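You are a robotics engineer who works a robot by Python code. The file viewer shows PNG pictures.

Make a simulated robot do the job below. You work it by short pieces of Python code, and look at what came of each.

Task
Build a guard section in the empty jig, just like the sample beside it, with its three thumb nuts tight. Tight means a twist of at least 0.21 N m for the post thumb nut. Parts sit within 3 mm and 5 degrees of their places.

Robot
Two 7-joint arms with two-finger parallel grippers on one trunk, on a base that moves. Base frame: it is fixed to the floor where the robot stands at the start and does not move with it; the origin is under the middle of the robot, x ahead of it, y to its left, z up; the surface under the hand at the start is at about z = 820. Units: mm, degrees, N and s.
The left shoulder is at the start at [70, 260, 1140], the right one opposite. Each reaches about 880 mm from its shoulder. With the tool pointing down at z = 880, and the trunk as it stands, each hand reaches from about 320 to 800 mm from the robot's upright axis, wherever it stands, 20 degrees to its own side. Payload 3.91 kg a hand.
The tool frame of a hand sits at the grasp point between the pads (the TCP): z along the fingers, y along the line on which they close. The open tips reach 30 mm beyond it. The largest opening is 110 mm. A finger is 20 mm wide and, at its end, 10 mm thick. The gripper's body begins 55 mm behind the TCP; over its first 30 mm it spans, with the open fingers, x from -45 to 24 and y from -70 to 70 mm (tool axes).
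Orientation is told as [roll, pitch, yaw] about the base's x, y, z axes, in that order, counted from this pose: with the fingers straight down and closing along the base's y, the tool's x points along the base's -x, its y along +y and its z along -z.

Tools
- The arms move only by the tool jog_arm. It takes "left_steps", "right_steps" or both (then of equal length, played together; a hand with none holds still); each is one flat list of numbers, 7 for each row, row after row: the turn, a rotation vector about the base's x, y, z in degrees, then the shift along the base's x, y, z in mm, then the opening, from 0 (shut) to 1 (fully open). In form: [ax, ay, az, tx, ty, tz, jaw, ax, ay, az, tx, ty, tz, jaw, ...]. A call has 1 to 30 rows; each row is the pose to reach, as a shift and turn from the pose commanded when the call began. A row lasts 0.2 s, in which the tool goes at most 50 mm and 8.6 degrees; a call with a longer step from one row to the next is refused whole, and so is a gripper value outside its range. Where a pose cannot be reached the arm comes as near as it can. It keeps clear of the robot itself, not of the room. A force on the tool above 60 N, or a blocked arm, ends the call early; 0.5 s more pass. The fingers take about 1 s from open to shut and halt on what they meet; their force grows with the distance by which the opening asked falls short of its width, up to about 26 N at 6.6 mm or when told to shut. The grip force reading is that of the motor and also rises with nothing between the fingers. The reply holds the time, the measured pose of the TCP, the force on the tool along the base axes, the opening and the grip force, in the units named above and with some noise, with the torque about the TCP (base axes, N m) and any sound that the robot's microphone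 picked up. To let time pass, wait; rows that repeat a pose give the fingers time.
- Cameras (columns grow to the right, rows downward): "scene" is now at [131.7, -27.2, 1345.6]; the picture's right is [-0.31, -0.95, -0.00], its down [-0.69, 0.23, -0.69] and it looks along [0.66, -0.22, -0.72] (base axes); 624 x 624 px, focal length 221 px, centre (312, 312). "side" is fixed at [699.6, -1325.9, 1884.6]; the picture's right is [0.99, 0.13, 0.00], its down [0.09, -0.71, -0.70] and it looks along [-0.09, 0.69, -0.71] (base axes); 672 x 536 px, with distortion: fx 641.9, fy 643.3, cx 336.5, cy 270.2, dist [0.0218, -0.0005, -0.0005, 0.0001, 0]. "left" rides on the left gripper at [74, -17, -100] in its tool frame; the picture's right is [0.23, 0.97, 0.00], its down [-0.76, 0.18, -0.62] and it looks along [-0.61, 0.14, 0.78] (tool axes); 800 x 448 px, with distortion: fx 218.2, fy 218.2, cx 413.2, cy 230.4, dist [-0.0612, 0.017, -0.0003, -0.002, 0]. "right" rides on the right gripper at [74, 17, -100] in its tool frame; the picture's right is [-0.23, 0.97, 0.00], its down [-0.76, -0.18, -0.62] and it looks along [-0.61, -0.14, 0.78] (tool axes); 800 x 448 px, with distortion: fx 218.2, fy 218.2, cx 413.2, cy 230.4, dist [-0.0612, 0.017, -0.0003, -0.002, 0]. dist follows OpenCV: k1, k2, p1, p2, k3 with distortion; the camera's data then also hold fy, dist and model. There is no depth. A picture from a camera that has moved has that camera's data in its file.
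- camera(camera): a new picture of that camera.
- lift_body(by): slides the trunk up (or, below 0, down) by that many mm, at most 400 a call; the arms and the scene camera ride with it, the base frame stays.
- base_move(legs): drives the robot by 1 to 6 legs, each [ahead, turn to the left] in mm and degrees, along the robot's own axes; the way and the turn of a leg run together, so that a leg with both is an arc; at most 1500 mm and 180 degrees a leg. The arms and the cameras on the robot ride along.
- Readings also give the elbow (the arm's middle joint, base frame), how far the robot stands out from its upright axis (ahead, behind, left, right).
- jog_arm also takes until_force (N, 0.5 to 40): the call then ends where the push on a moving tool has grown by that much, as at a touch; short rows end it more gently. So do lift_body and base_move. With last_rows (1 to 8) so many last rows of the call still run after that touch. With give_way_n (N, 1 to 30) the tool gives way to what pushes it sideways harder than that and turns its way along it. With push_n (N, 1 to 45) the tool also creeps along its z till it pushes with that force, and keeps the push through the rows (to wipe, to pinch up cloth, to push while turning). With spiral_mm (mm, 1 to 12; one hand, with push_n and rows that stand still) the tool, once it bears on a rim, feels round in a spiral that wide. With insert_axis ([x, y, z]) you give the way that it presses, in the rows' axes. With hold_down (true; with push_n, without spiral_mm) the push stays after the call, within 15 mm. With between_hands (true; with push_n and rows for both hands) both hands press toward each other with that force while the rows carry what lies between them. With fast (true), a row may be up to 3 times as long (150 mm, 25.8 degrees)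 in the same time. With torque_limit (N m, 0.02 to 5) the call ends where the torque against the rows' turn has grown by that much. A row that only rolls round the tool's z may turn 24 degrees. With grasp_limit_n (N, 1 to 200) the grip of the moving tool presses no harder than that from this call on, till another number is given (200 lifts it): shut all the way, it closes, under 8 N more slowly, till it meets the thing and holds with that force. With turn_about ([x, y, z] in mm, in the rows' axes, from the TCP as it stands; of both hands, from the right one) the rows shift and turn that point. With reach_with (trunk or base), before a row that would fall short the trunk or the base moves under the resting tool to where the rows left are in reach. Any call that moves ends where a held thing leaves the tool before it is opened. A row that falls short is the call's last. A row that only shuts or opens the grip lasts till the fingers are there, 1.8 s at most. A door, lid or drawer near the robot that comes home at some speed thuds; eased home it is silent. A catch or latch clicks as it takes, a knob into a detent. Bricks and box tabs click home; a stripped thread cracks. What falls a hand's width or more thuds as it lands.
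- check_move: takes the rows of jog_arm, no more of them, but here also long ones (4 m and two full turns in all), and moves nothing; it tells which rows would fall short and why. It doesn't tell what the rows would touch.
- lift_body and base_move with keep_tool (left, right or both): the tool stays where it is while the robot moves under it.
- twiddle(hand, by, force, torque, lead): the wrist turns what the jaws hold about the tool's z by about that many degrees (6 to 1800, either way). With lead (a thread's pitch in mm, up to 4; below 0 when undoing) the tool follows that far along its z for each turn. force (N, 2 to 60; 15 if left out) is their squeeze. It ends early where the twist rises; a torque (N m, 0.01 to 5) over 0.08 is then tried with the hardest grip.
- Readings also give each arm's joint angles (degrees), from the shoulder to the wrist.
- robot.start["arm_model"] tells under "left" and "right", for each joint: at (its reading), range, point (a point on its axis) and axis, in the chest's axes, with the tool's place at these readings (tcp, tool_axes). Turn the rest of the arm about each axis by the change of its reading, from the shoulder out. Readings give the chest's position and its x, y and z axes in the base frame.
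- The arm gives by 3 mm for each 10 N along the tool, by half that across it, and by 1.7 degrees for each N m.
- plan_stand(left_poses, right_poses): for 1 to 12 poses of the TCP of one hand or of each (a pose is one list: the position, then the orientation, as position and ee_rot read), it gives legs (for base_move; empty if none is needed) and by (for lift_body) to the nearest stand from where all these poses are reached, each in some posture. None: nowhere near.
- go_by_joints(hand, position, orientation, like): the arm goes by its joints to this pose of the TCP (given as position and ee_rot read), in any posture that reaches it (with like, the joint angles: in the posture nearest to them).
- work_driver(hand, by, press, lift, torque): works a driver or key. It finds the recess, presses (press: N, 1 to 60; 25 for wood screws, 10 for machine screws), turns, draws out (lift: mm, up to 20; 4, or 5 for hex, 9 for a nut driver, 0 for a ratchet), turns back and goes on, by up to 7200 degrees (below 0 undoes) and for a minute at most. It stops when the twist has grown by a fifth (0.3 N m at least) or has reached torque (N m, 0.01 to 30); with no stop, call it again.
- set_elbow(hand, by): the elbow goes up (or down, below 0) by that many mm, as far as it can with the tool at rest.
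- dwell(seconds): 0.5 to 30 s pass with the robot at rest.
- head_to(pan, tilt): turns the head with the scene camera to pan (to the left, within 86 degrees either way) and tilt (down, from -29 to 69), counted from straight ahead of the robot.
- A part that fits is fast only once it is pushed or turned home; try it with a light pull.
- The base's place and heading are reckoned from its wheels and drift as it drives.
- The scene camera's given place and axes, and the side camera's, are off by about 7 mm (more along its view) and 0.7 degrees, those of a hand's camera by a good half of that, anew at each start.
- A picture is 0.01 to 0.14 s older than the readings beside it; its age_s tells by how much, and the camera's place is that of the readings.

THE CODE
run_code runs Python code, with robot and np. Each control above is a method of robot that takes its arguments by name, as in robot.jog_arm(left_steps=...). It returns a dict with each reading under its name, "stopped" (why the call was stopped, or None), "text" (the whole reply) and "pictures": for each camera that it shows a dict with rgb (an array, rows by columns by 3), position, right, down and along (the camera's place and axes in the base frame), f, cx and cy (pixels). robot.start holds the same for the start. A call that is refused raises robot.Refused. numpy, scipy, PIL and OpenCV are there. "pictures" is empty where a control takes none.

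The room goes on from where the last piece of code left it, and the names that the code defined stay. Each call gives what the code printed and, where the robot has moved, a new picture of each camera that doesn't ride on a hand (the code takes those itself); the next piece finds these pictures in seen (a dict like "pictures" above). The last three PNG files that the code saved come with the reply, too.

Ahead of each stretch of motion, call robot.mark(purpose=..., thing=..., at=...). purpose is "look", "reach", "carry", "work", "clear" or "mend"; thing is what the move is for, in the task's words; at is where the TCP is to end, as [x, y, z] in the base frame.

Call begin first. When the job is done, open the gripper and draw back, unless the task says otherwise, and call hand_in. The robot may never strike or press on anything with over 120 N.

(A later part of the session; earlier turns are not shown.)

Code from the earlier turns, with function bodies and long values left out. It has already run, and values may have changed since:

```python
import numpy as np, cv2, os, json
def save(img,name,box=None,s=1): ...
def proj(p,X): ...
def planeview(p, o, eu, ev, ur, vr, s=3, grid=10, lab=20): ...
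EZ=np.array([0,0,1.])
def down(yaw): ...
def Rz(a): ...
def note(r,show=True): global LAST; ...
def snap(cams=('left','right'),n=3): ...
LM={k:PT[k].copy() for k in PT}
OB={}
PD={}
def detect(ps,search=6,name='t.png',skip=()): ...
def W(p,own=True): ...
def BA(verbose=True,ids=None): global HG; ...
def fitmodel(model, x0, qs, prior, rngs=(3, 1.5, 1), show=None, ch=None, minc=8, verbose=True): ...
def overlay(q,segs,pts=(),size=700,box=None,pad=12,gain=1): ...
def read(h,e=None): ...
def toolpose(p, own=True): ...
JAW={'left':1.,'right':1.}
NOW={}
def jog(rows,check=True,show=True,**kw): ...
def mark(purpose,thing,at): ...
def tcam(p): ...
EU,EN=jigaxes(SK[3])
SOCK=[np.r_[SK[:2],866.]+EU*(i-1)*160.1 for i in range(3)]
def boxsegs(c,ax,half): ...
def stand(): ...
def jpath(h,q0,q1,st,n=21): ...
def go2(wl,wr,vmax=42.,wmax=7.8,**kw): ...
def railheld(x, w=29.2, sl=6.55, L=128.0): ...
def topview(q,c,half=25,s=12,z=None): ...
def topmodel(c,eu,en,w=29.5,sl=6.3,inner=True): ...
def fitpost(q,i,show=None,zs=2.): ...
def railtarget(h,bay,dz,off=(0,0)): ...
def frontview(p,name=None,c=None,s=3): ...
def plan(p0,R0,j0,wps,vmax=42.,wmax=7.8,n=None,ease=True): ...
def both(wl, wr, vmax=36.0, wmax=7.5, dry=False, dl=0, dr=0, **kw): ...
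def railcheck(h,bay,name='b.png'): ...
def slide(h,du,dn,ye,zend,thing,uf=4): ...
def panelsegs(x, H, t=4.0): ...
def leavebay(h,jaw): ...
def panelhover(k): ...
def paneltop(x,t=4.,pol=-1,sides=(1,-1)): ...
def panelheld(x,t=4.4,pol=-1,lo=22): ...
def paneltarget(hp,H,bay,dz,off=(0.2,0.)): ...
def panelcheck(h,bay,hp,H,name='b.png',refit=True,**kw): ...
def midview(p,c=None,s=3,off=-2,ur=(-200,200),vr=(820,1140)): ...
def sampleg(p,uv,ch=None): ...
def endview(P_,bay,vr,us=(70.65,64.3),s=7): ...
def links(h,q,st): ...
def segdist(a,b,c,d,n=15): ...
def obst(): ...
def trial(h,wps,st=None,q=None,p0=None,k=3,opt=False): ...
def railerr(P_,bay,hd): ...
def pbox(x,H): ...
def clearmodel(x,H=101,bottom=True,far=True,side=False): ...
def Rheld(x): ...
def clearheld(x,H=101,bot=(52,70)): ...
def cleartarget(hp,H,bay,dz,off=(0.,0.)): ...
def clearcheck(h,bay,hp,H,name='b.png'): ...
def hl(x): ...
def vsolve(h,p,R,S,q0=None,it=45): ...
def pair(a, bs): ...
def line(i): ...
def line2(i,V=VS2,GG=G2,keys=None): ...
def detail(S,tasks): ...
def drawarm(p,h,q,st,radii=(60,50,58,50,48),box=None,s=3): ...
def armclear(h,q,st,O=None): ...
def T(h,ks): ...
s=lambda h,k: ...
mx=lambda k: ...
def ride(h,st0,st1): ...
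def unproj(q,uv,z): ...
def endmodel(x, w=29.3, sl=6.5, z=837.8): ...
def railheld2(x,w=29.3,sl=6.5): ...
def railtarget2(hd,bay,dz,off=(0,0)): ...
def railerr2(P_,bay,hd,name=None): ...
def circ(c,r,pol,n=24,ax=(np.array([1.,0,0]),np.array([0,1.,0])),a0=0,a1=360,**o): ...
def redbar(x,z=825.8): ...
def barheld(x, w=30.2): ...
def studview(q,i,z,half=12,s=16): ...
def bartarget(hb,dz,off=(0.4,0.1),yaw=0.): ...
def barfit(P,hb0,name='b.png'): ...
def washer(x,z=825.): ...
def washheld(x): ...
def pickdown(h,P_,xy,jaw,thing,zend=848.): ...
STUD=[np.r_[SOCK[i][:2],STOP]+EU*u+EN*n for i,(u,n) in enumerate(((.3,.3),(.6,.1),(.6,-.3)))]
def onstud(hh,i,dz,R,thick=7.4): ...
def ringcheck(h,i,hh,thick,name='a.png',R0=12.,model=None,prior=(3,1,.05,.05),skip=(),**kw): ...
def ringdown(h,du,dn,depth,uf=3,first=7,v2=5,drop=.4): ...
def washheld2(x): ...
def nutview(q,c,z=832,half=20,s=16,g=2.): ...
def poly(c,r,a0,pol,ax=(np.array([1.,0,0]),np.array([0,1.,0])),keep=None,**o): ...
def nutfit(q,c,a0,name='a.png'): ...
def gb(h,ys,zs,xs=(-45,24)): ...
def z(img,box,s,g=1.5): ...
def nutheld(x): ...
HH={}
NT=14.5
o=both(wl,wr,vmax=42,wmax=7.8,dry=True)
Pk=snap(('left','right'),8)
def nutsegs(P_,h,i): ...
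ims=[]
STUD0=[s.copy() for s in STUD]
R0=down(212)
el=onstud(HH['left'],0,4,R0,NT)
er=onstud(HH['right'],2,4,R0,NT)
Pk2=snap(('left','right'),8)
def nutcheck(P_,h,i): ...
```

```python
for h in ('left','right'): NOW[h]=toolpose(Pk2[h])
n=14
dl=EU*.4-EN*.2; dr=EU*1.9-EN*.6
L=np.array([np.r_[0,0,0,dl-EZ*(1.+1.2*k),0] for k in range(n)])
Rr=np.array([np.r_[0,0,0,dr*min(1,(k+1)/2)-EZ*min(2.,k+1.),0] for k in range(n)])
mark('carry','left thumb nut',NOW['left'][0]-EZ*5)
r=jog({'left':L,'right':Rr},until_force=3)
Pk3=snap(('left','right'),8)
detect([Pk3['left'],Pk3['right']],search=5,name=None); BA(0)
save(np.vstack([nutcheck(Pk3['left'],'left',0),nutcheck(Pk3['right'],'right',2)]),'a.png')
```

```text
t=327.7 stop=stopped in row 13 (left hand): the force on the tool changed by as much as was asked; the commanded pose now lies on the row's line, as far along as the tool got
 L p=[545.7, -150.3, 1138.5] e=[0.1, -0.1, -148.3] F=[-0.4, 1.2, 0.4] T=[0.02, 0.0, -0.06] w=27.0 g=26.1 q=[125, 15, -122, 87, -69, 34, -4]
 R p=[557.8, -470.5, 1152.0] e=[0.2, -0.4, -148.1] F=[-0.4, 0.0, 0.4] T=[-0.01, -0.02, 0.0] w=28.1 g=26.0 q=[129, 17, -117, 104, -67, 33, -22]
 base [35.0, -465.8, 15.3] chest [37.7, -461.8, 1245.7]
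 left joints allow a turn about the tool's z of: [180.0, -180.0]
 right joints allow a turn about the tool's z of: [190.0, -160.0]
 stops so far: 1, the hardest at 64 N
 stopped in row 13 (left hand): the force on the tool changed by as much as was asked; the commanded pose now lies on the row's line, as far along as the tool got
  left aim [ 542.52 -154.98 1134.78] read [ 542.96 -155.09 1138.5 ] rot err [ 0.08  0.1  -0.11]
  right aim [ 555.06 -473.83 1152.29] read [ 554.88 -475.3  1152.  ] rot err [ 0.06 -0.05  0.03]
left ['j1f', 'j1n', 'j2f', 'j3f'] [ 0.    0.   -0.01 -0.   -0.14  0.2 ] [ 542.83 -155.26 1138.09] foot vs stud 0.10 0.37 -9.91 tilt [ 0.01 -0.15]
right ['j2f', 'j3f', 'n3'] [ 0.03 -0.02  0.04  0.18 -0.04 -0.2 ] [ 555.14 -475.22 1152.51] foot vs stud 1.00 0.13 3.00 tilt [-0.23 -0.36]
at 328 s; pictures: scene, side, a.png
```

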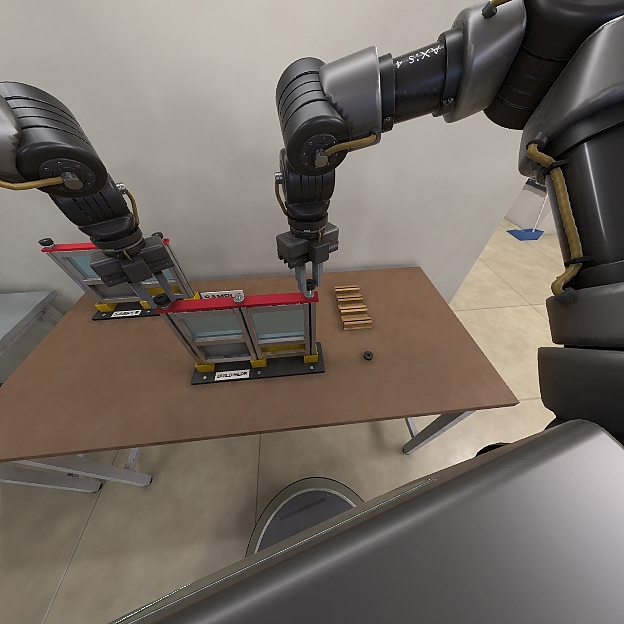

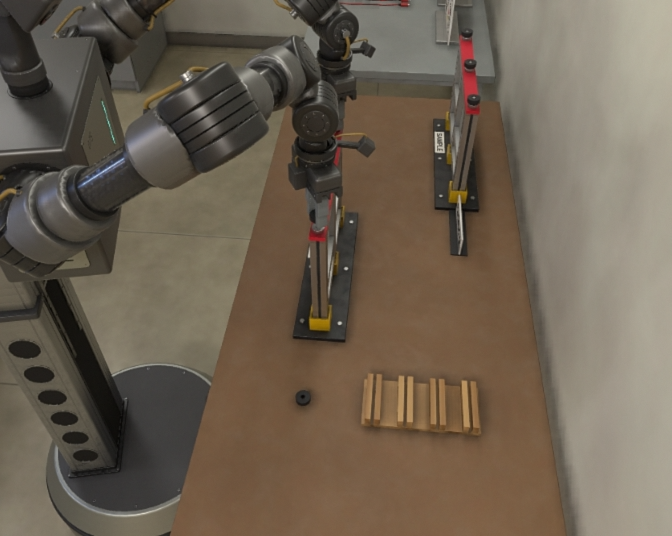

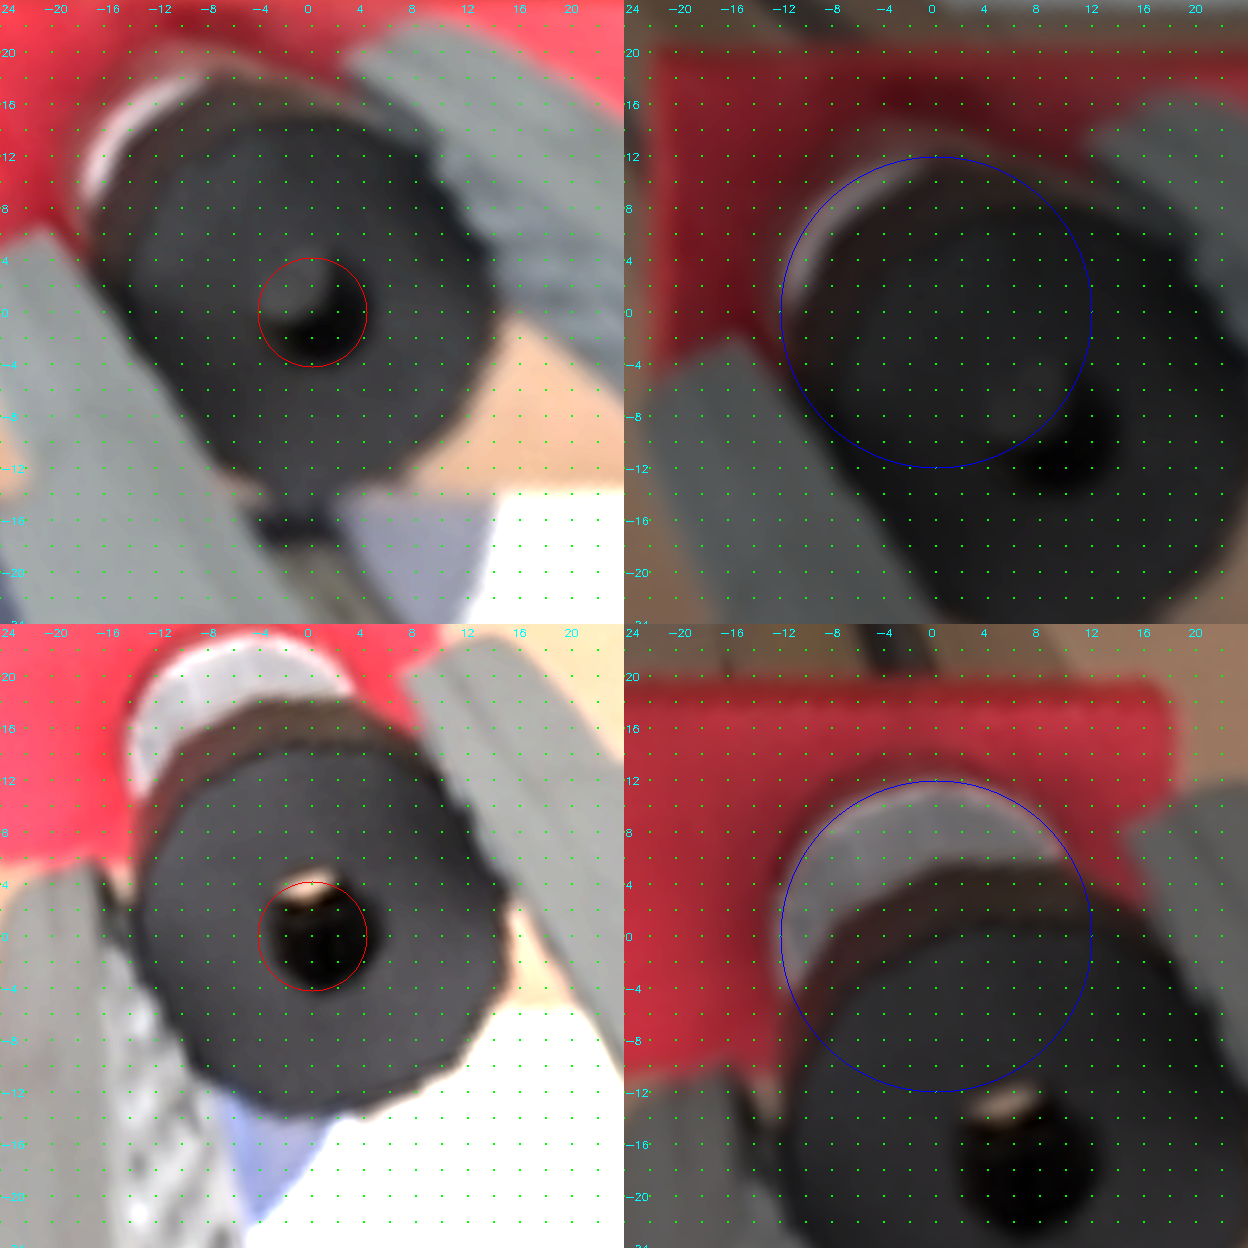

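```python
for h in ('left','right'): NOW[h]=toolpose(Pk3[h])
dr=-EU*.8-EN*.15
zs=[.6,1.6,2.8,4,5.4,7,8.6,10.2,11.6,12.7,13.7,14.7,15.7]
Rr=np.array([np.r_[0,0,0,dr-EZ*z_,0] for z_ in zs])
mark('carry','right thumb nut',NOW['right'][0]-EZ*13)
r=jog({'right':Rr},until_force=3)
Pk4=snap(('left','right'),8)
detect([Pk4['left'],Pk4['right']],search=5,name=None); BA(0)
save(np.vstack([nutcheck(Pk4['left'],'left',0),nutcheck(Pk4['right'],'right',2)]),'a.png')
```

```text
t=330.5 stop=stopped in row 11 (right hand): the force on the tool changed by as much as was asked; the commanded pose now lies on the row's line, as far along as the tool got
 L p=[545.7, -150.4, 1138.5] e=[0.1, -0.1, -148.3] F=[0.3, -0.4, 0.2] T=[-0.04, 0.03, -0.03] w=27.0 g=25.6 q=[125, 15, -122, 87, -69, 34, -4]
 R p=[558.9, -470.0, 1140.6] e=[0.1, -0.4, -148.1] F=[-0.3, 0.5, -0.6] T=[0.01, 0.01, 0.0] w=28.0 g=26.1 q=[128, 17, -118, 105, -66, 32, -22]
 base [35.0, -465.8, 15.3] chest [37.7, -461.8, 1245.8]
 right joints allow a turn about the tool's z of: [190.0, -160.0]
 stops so far: 1, the hardest at 64 N
 stopped in row 11 (right hand): the force on the tool changed by as much as was asked; the commanded pose now lies on the row's line, as far along as the tool got
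  right aim [ 554.96 -474.43 1136.81] read [ 556.01 -474.83 1140.6 ] rot err [0.06 0.05 0.04]
left ['j1f', 'j1n', 'j2f', 'j3f'] [ 0.01  0.02 -0.02  0.01 -0.14  0.12] [ 542.93 -155.4  1138.15] foot vs stud 0.25 0.46 -9.85 tilt [ 0.02 -0.15]
right ['j2f', 'j3f', 'n3'] [-0.07 -0.02  0.05  0.1   0.27  0.43] [ 555.49 -474.34 1140.21] foot vs stud 0.11 0.47 -9.29 tilt [-0.33 -0.32]
at 330 s; pictures: scene, side, a.png
```

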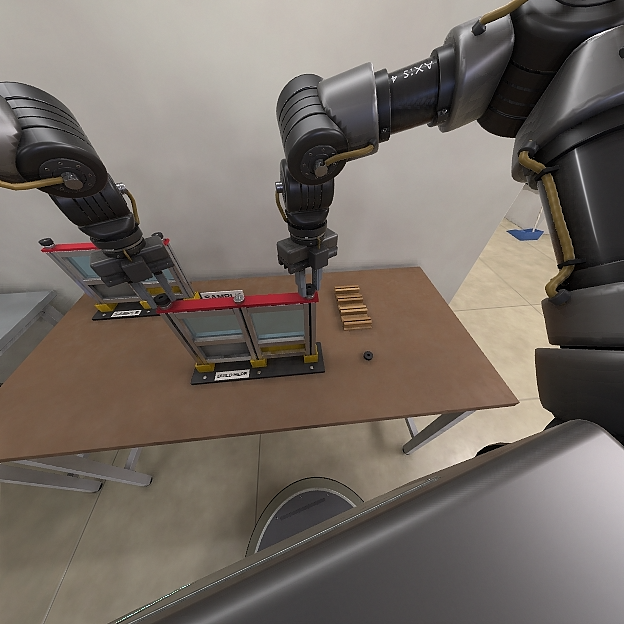

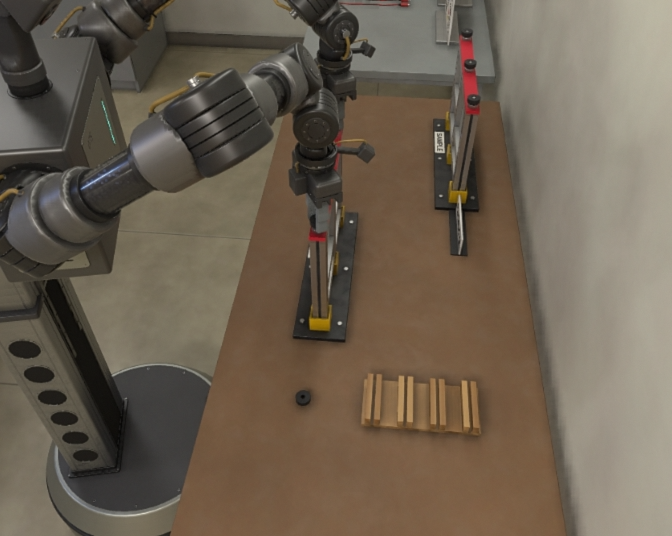

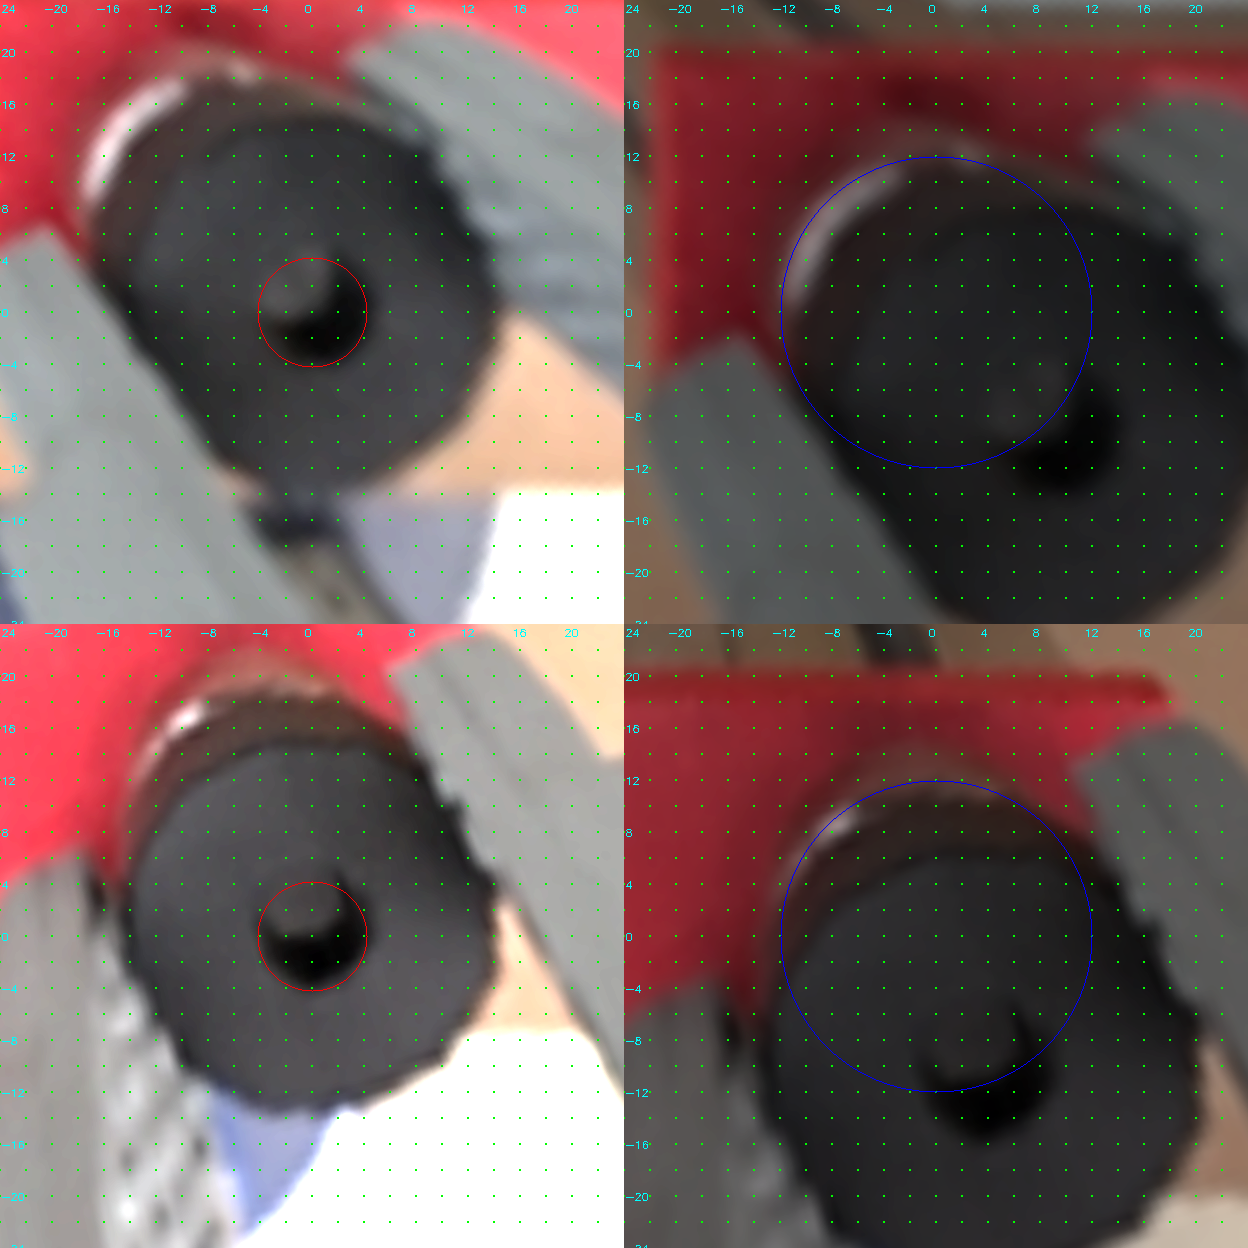

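```python
NOW['right']=toolpose(Pk4['right'])
mark('work','right thumb nut',NOW['right'][0]-EZ*5)
r=note(robot.twiddle(hand='right',by=720,force=15,torque=0.32,lead=1.25)); print(r['text'])
NOW['right']=read('right'); JAW['right']=r['right_width']/110
Pt1=snap(('right',),8)['right']; detect([Pt1],search=5,name=None); BA(0)
def nutlook(P_,i,ztop):
    q=W(P_); p,R=toolpose(P_); print(list(OB[P_['id']]),PD.get(P_['id']),'tool',p,'tool-stud',(p-STUD[i])@EU,(p-STUD[i])@EN,'yaw',np.degrees(np.arctan2(-R[0,1],R[1,1])))
    a=np.clip(planeview(q,np.r_[STUD[i][:2],ztop],EU,EN,(-24,24),(-24,24),14,grid=2,lab=4)*2.2,0,255).astype(np.uint8); cv2.circle(a,(a.shape[1]//2,a.shape[0]//2),int(4.3*14),(255,0,0),1)
    u=proj(q,STUD[i]); b=z(P_['rgb'],(int(u[0]-48),int(u[1]-48),int(u[0]+48),int(u[1]+48)),7,1.8)
    return np.hstack([a[:672,:672],b])
save(nutlook(Pt1,2,1118.7),'a.png')
```

```text
t=378.0 stop=None
 L p=[545.7, -150.2, 1138.5] e=[0.0, -0.1, -148.3] F=[-0.2, -0.5, -0.2] T=[0.01, 0.01, -0.04] w=27.0 g=25.1 q=[124, 15, -122, 87, -69, 34, -4]
 R p=[558.8, -471.0, 1137.7] e=[0.7, -0.7, -148.8] F=[-0.1, 0.1, -1.7] T=[0.0, -0.03, -0.01] w=43.0 g=0.2 q=[121, 19, -107, 103, -78, 27, -24]
 base [35.0, -465.8, 15.3] chest [37.6, -461.3, 1247.7]
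 left_mean force: [-0.43, 0.15, 0.5]
 right_mean force: [-0.12, 0.28, -0.02]
 stops so far: 1, the hardest at 64 N
 fingers rolled: 720.0
 strokes: 6
clock: 378.0
left_position: [545.7, -150.2, 1138.5]
left_ee_rot: [0.0, -0.1, -148.3]
left_contact_force: [-0.2, -0.5, -0.2]
left_mean force: [-0.43, 0.15, 0.5]
left_torque: [0.01, 0.01, -0.04]
left_width: 27.0
left_grip_force: 25.1
left_joint angles: [124.4, 14.8, -122.4, 87.2, -69.1, 34.3, -4.1]
left_elbow: [322.1, -40.4, 1441.9]
right_position: [558.8, -471.0, 1137.7]
right_ee_rot: [0.7, -0.7, -148.8]
right_contact_force: [-0.1, 0.1, -1.7]
right_mean force: [-0.12, 0.28, -0.02]
right_torque: [0.0, -0.03, -0.01]
right_width: 43.0
right_grip_force: 0.2
right_joint angles: [120.9, 18.8, -106.6, 103.0, -78.5, 27.4, -23.7]
right_elbow: [507.0, -703.1, 1427.8]
trunk travel left (down, up): [-755.0, 185.0]
robot x, y, heading: [35.0, -465.8, 15.3]
stands out: [664.0, 284.0, 410.0, 420.0]
chest position: [37.6, -461.3, 1247.7]
chest axes: [[0.9656, 0.2601, -0.0001], [-0.2601, 0.9656, -0.0001], [0.0001, 0.0001, 1.0]]
head pan, tilt: [-18.2, 46.3]
stops so far: 1, the hardest at 64 N
fingers rolled: 720.0
strokes: 6
['j2f', 'j3f', 'n3'] [ 0.02 -0.05  0.02 -0.12 -0.15 -0.03] tool [ 555.89 -474.57 1137.95] tool-stud 0.31142732949601154 0.8111816990887879 yaw -148.83616136616632
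at 378 s; pictures: scene, side, a.png
```

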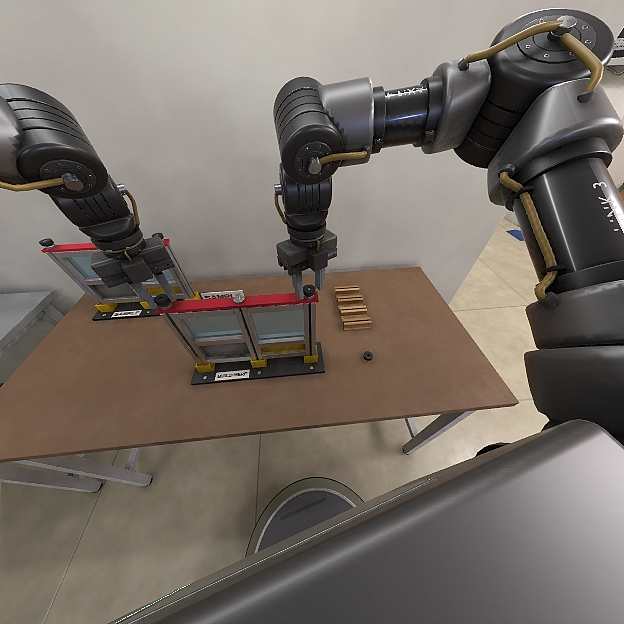

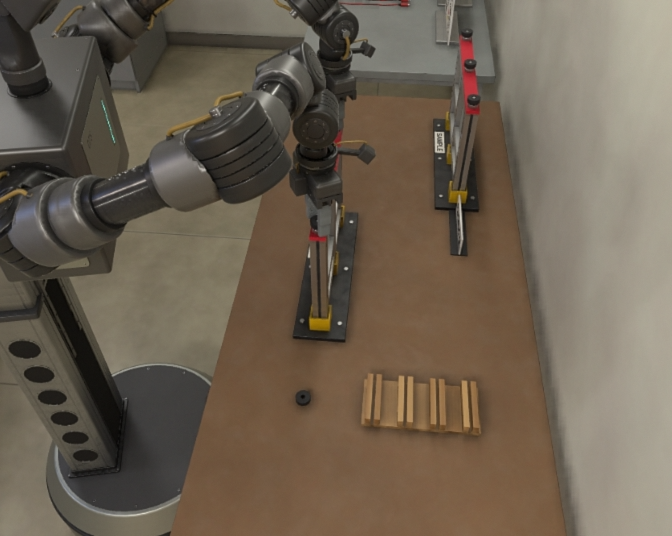

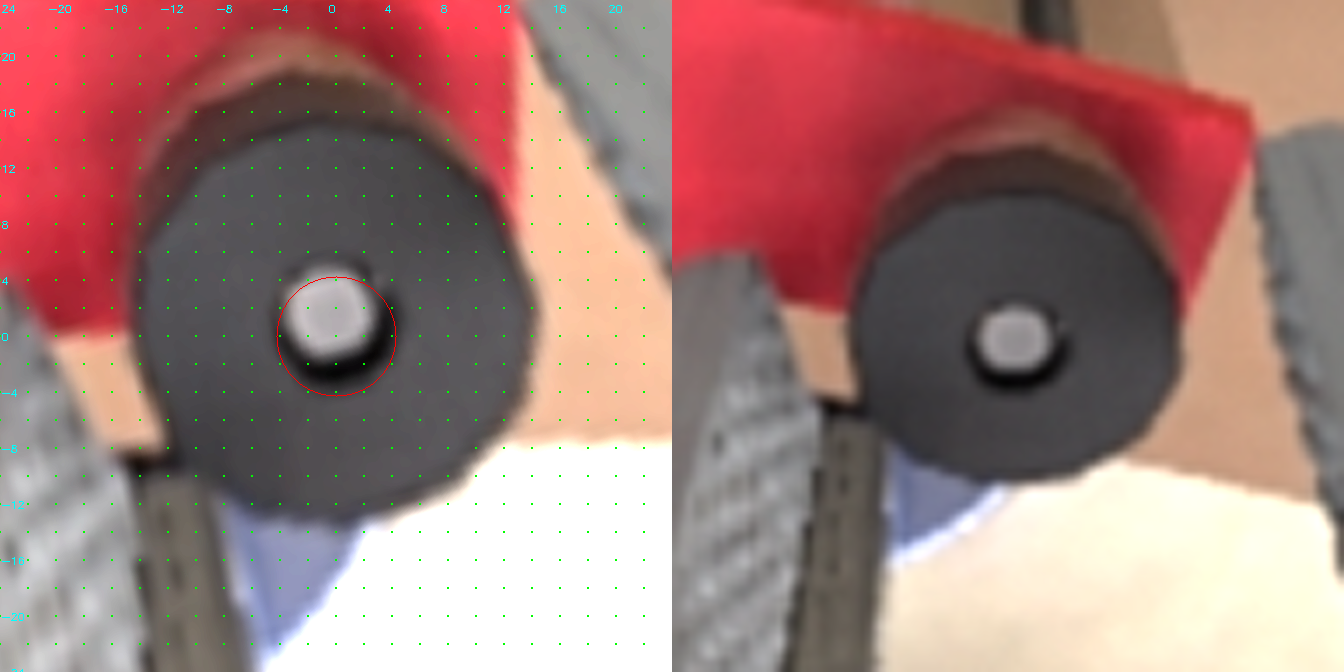

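```python
r=note(robot.twiddle(hand='right',by=1080,force=15,torque=0.32,lead=1.4)); print('\n'.join(l for l in r['text'].split('\n') if not l.startswith(('left_','right_'))))
NOW['right']=read('right'); JAW['right']=r['right_width']/110
Pt2=snap(('right',),8)['right']; detect([Pt2],search=5,name=None); BA(0)
save(nutlook(Pt2,2,1115.7),'a.png')
```

```text
t=422.1 stop=the twist at the wrist rose to the torque asked for
 L p=[545.6, -150.3, 1138.5] e=[0.2, -0.1, -148.3] F=[-1.1, 0.4, -0.1] T=[0.04, 0.03, -0.07] w=26.9 g=26.3 q=[124, 15, -122, 87, -69, 34, -4]
 R p=[560.4, -467.9, 1135.2] e=[0.9, -0.4, -170.7] F=[0.7, 0.2, 0.5] T=[0.0, -0.02, 0.01] w=42.8 g=0.0 q=[119, 19, -104, 103, -80, 26, -2]
 base [35.0, -465.8, 15.3] chest [37.6, -461.3, 1247.7]
 left_mean force: [-0.65, 0.3, 0.29]
 right_mean force: [0.0, 0.12, 0.09]
 stops so far: 1, the hardest at 64 N
 fingers rolled: 555.0
 strokes: 6
clock: 422.1
trunk travel left (down, up): [-756.0, 184.0]
robot x, y, heading: [35.0, -465.8, 15.3]
stands out: [664.0, 284.0, 410.0, 419.0]
chest position: [37.6, -461.3, 1247.7]
chest axes: [[0.9656, 0.2601, -0.0001], [-0.2601, 0.9656, 0.0], [0.0001, 0.0001, 1.0]]
head pan, tilt: [-18.2, 46.3]
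stops so far: 1, the hardest at 64 N
fingers rolled: 555.0
strokes: 6
stopped: the twist at the wrist rose to the torque asked for
['j1f', 'j2f', 'j3f', 'n3'] [-0.05  0.06  0.05  0.53  0.16  0.3 ] tool [ 556.36 -473.4  1134.78] tool-stud -0.8338929122997316 1.3244965170052494 yaw -170.70479804813164
at 422 s; pictures: scene, side, a.png
```

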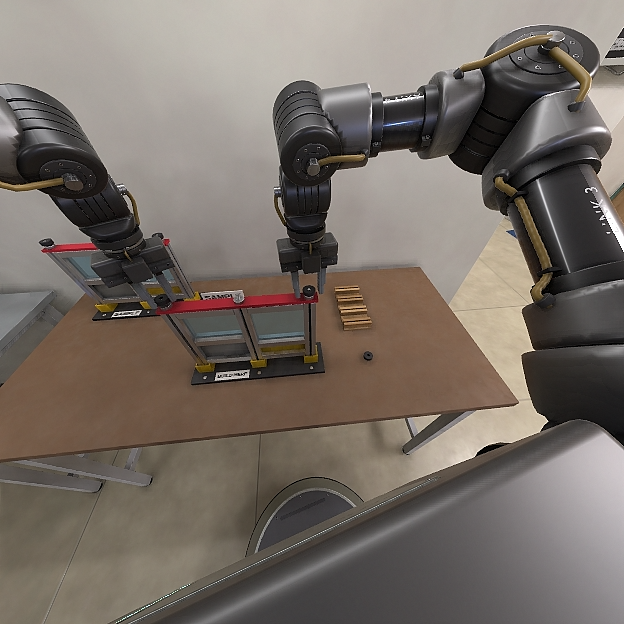

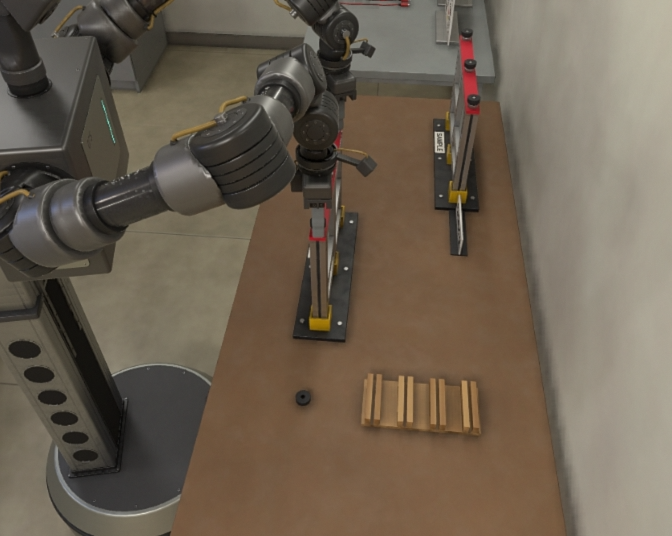

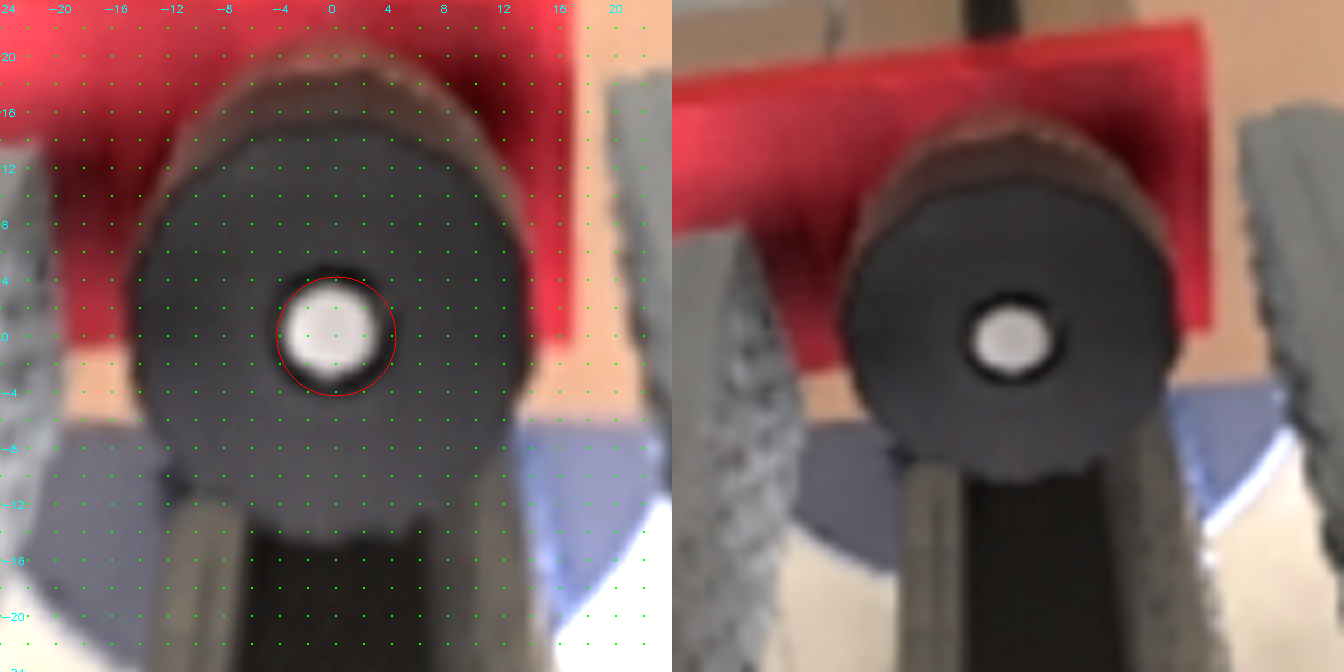

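```python
NOW['left']=toolpose(Pk4['left'])
mark('work','left thumb nut',NOW['left'][0]-EZ*5)
r=note(robot.twiddle(hand='left',by=1800,force=15,torque=0.32,lead=1.4)); print('\n'.join(l for l in r['text'].split('\n') if not l.startswith(('left_','right_'))))
NOW['left']=read('left'); JAW['left']=r['left_width']/110
Pt3=snap(('left',),8)['left']; detect([Pt3],search=5,name=None); BA(0)
save(nutlook(Pt3,0,1115.7),'a.png')
```

```text
t=480.2 stop=None
 L p=[545.5, -150.3, 1135.7] e=[0.7, 0.4, 51.2] F=[-0.9, -0.2, -0.2] T=[-0.02, 0.0, -0.01] w=42.0 g=0.0 q=[125, 14, -124, 86, -68, 36, -165]
 R p=[560.5, -468.0, 1135.1] e=[0.9, -0.4, -170.7] F=[-1.2, 0.5, -0.9] T=[-0.03, 0.04, 0.02] w=42.8 g=0.1 q=[120, 19, -104, 103, -81, 26, -2]
 base [35.0, -465.8, 15.3] chest [37.0, -462.1, 1244.9]
 left_mean force: [-0.22, 0.2, -0.52]
 right_mean force: [0.0, 0.04, -0.07]
 stops so far: 1, the hardest at 64 N
 fingers rolled: 1060.0
 strokes: 7
clock: 480.2
trunk travel left (down, up): [-756.0, 184.0]
robot x, y, heading: [35.0, -465.8, 15.3]
stands out: [626.0, 284.0, 404.0, 419.0]
chest position: [37.0, -462.1, 1244.9]
chest axes: [[0.9656, 0.2601, -0.0002], [-0.2601, 0.9656, 0.0001], [0.0002, -0.0001, 1.0]]
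head pan, tilt: [-18.2, 46.3]
stops so far: 1, the hardest at 64 N
fingers rolled: 1060.0
strokes: 7
['j1n', 's2', 's3'] [-0.01  0.    0.02  0.12  0.29  0.26] tool [ 542.63 -154.57 1135.13] tool-stud -0.056565062028128124 -0.49965161385296997 yaw 51.121465382712124
at 480 s; pictures: scene, side, a.png
```

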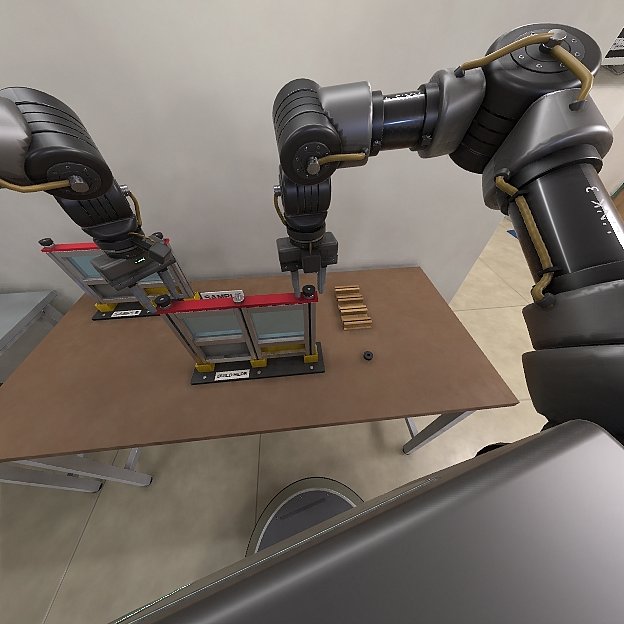

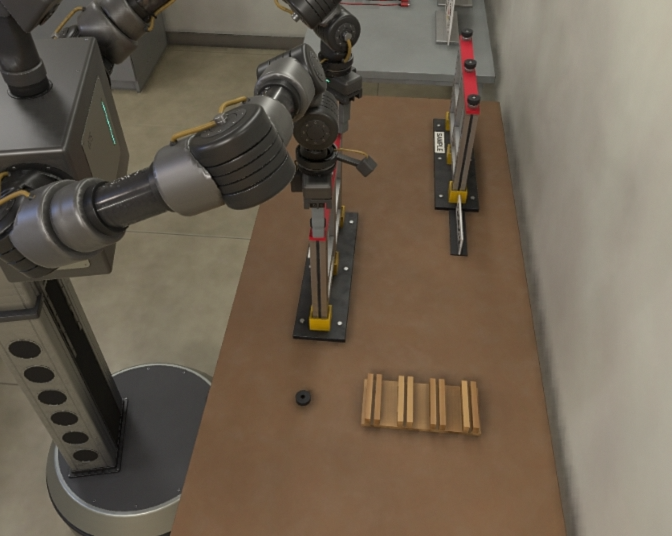

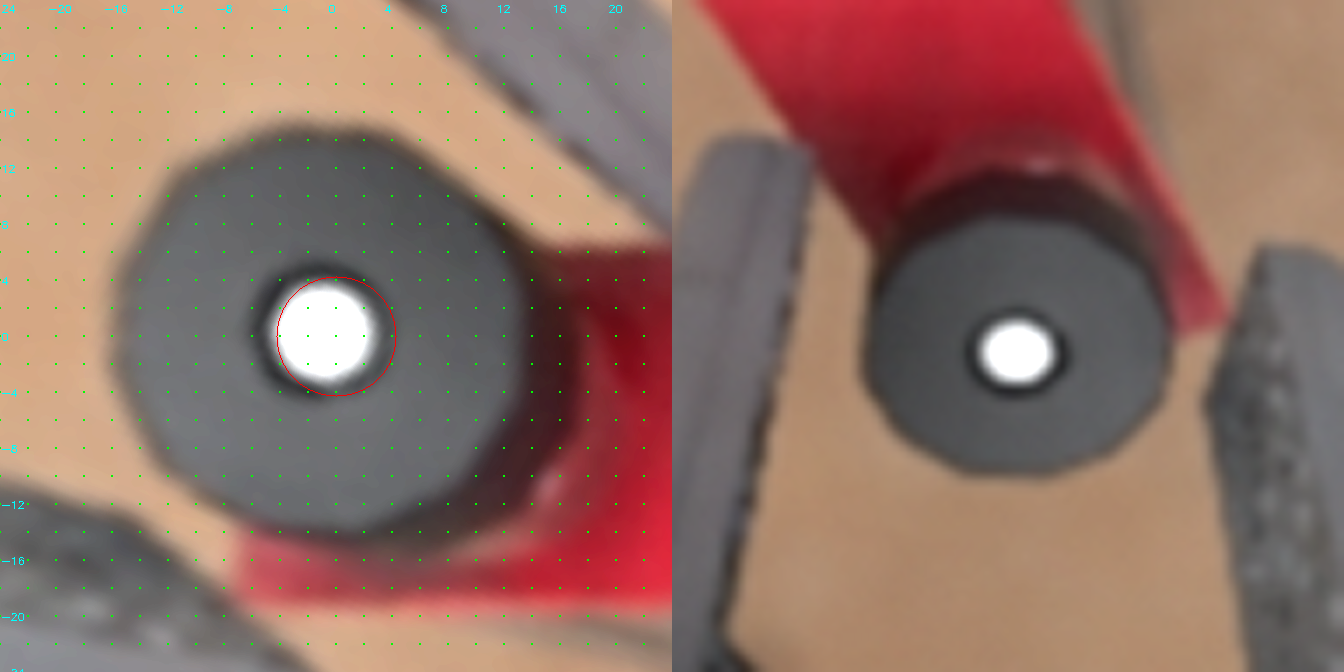

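```python
r=note(robot.twiddle(hand='left',by=720,force=15,torque=0.32,lead=1.4)); print('\n'.join(l for l in r['text'].split('\n') if not l.startswith(('left_','right_'))))
NOW['left']=read('left'); JAW['left']=r['left_width']/110
Pt4=snap(('left',),8)['left']; detect([Pt4],search=5,name=None); BA(0)
save(nutlook(Pt4,0,1115.7),'a.png')
```

```text
t=520.8 stop=the twist at the wrist rose to the torque asked for
 L p=[546.6, -149.4, 1134.4] e=[-0.8, -0.2, -132.8] F=[-0.3, -0.4, -0.4] T=[0.02, 0.01, -0.02] w=41.9 g=0.2 q=[117, 16, -109, 83, -84, 28, 5]
 R p=[560.6, -467.9, 1135.2] e=[0.9, -0.4, -170.7] F=[0.0, -1.1, 1.4] T=[-0.02, 0.01, 0.0] w=42.8 g=0.1 q=[120, 19, -104, 103, -81, 26, -2]
 base [35.0, -465.8, 15.3] chest [37.1, -461.9, 1244.9]
 left_mean force: [-0.03, 0.06, 0.23]
 right_mean force: [-0.14, -0.03, 0.17]
 stops so far: 1, the hardest at 64 N
 fingers rolled: 234.0
 strokes: 5
clock: 520.8
trunk travel left (down, up): [-755.0, 185.0]
robot x, y, heading: [35.0, -465.8, 15.3]
stands out: [652.0, 284.0, 415.0, 419.0]
chest position: [37.1, -461.9, 1244.9]
chest axes: [[0.9656, 0.2601, -0.0002], [-0.2601, 0.9656, 0.0], [0.0002, 0.0001, 1.0]]
head pan, tilt: [-18.2, 46.3]
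stops so far: 1, the hardest at 64 N
fingers rolled: 234.0
strokes: 5
stopped: the twist at the wrist rose to the torque asked for
['j1f', 'j1n', 'j2f', 'j3f'] [ 0.05  0.02  0.02  0.06 -0.3  -0.43] tool [ 543.92 -154.52 1134.58] tool-stud -0.0632460533120552 0.7994276902101504 yaw -132.89198909921302
at 521 s; pictures: scene, side, a.png
```

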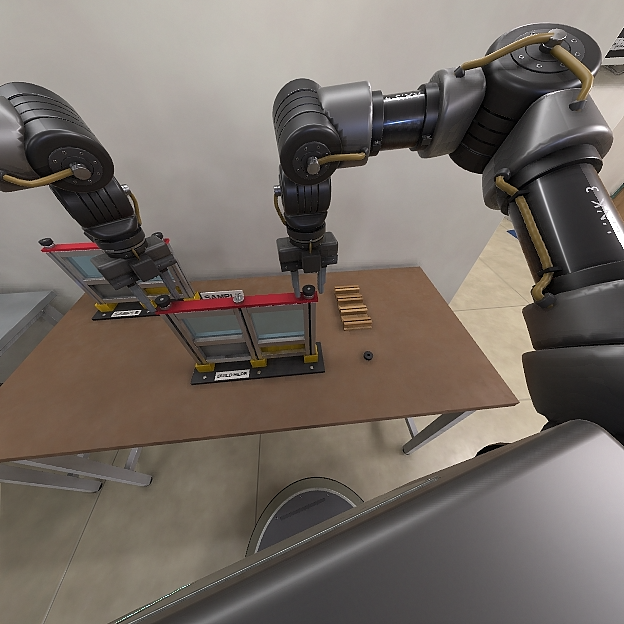

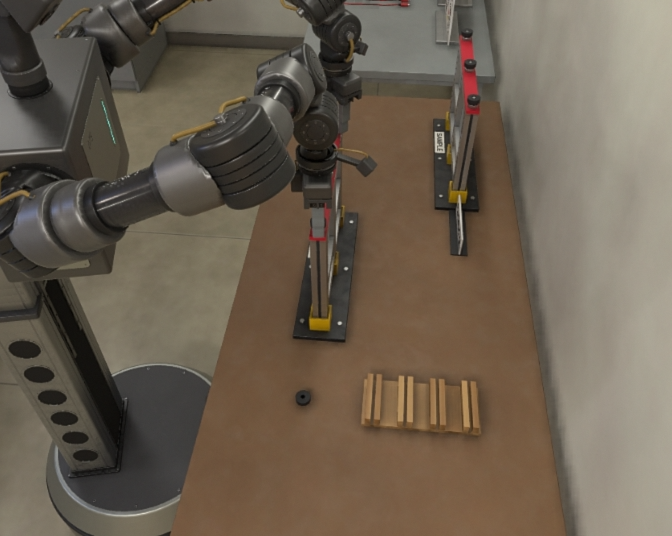

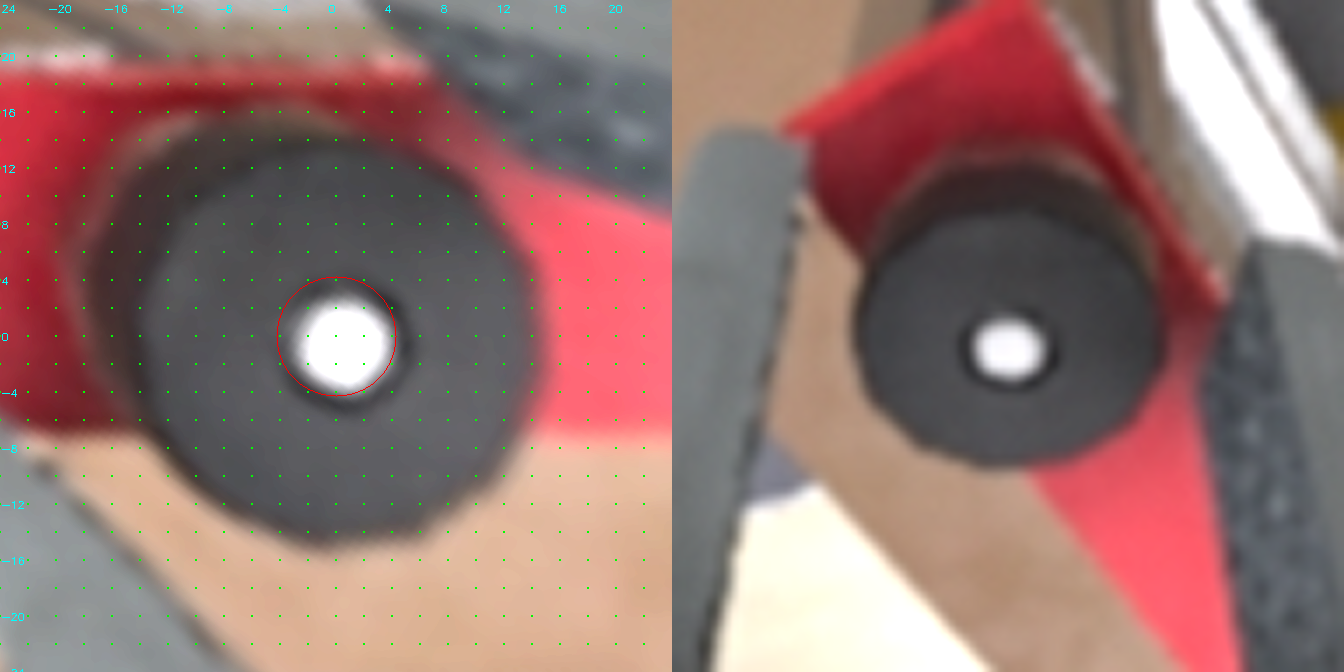

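```python
NOW['left']=toolpose(Pt4); NOW['right']=toolpose(Pt2)
pl,Rl=NOW['left']; pr,Rr=NOW['right']
def yawof(R): return np.degrees(np.arctan2(-R[0,1],R[1,1]))%360
yl,yr=yawof(Rl),yawof(Rr); print(yl,yr, JAW)
wl=[(pl+EZ*10,Rl,.40,10),(pl+EZ*30,down(yl),.44,18),(np.r_[490,-120,1180],down(yl-10),.6),(np.r_[400,-50,1150],down(yl-27),.8)]
n3=LM['n3']
wr=[(pr+EZ*10,Rr,.40,10),(pr+EZ*28,down(yr),.42,18),(np.r_[556,-545,1165],down(yr-6),.44),(np.r_[552,-635,1060],down(172),.44),(np.r_[n3[:2],930],down(165),.44),(np.r_[n3[:2],885],down(165),.44,25)]
trial('left',wl,k=3,opt=True); print(); qq,pp=trial('right',wr,k=3,opt=True)
o=both(wl,wr,vmax=42,wmax=7.8,dry=True)
print(np.c_[np.round(pl+o['left'][:,3:6]),np.round(o['left'][:,2]),np.round(pr+o['right'][:,3:6]),np.round(o['right'][:,2])])
print('then');
trial('right',[(np.r_[n3[:2],850],down(165),0),(np.r_[n3[:2],950],down(165),0),(np.r_[560,-600,1130],down(185),0),(np.r_[556,-480,1190],down(200),0),(STUD[1]+EZ*72,down(212),0),(STUD[1]+EZ*20,down(212),0)],q=qq,p0=pp,k=3,opt=True)
```

```text
227.10801090078698 189.2954695726273 {'left': 0.3809090909090909, 'right': 0.38909090909090904}
   [ 544 -155 1142] [ 121   15 -115   84  -78   32    7] m 6 j5 err 0.0 self 205 (75, 'fl/post0')
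   [ 519 -139 1177] [ 133   16 -128   92  -65   40    8] m 19 j3 err 0.0 self 200 (113, 'fl/post0')
   [ 429  -74 1168] [ 139   32 -129  112  -67   33   -7] m 17 j5 err 0.0 self 236 (153, 'fl/post0')
   [ 400  -50 1150] [ 139   38 -130  117  -68   30  -14] m 16 j5 err 0.0 self 251 (168, 'fl/post0')

   [ 556 -473 1142] [ 124   18 -111  103  -75   30   -1] m 9 j5 err 0.0 self 207 (76, 'fl/post2')
   [ 556 -517 1165] [ 135   21 -124  109  -63   35    3] m 21 j5 err 0.0 self 210 (104, 'fl/post2')
   [ 554 -611 1109] [ 132   35 -127  119  -65   24    7] m 19 j5 err 0.0 self 246 (111, 'fl/post2')
   [ 550 -652  999] [ 117   43 -127  121  -65    7   11] m 19 j5 err 0.0 self 273 (117, 'fl/post2')
   [ 549 -659  911] [ 102   44 -124  117  -63   -4    9] m 21 j5 err 0.0 self 283 (113, 'wr/post2')
   [ 549 -659  885] [  97   44 -123  115  -62   -7    7] m 22 j5 err 0.0 self 283 (113, 'wr/post2')
{'left': 9, 'right': 15}
every row is in reach
[[ 544. -155. 1139.    0.  556. -473. 1142.    0.]
 [ 544. -155. 1144.    0.  556. -473. 1155.    0.]
 [ 544. -155. 1150.   -0.  556. -486. 1164.   -1.]
 [ 544. -155. 1159.   -0.  556. -517. 1165.   -4.]
 [ 542. -153. 1168.   -0.  556. -556. 1163.   -7.]
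 [ 531. -147. 1174.   -2.  555. -588. 1141.  -11.]
 [ 517. -138. 1177.   -5.  554. -611. 1109.  -14.]
 [ 501. -127. 1179.   -8.  552. -629. 1074.  -16.]
 [ 483. -115. 1180.  -11.  551. -642. 1037.  -19.]
 [ 465. -102. 1178.  -15.  550. -652.  999.  -22.]
 [ 448.  -89. 1175.  -18.  549. -657.  963.  -24.]
 [ 432.  -77. 1169.  -21.  549. -659.  934.  -24.]
 [ 416.  -64. 1161.  -24.  549. -659.  911.  -24.]
 [ 405.  -54. 1154.  -26.  549. -659.  893.  -24.]
 [ 400.  -50. 1150.  -27.  549. -659.  885.  -24.]]
then
   [ 549 -659  864] [  94   44 -123  113  -61   -9    6] m 23 j5 err 0.0 self 283 (113, 'wr/post2')
   [ 549 -659  959] [ 109   45 -124  120  -66    2   11] m 18 j5 err 0.0 self 281 (119, 'wr/post2')
   [ 557 -630 1078] [ 128   39 -127  120  -66   19    4] m 18 j5 err 0.0 self 256 (111, 'fl/post2')
   [ 559 -550 1169] [ 137   26 -125  111  -64   34   -7] m 20 j5 err 0.0 self 220 (119, 'fl/post2')
   [ 554 -431 1190] [ 136    9 -123   97  -60   42  -13] m 24 j5 err 0.0 self 178 (128, 'fl/post2')
   [ 549 -314 1181] [ 131   -9 -123   77  -59   49  -20] m 14 j2 err 0.0 self 135 (115, 'fl/post1')
   [ 549 -314 1136] [ 126   -8 -122   80  -59   42  -18] m 15 j2 err 0.0 self 149 (70, 'fl/post1')
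at 521 s; pictures: scene, side
```

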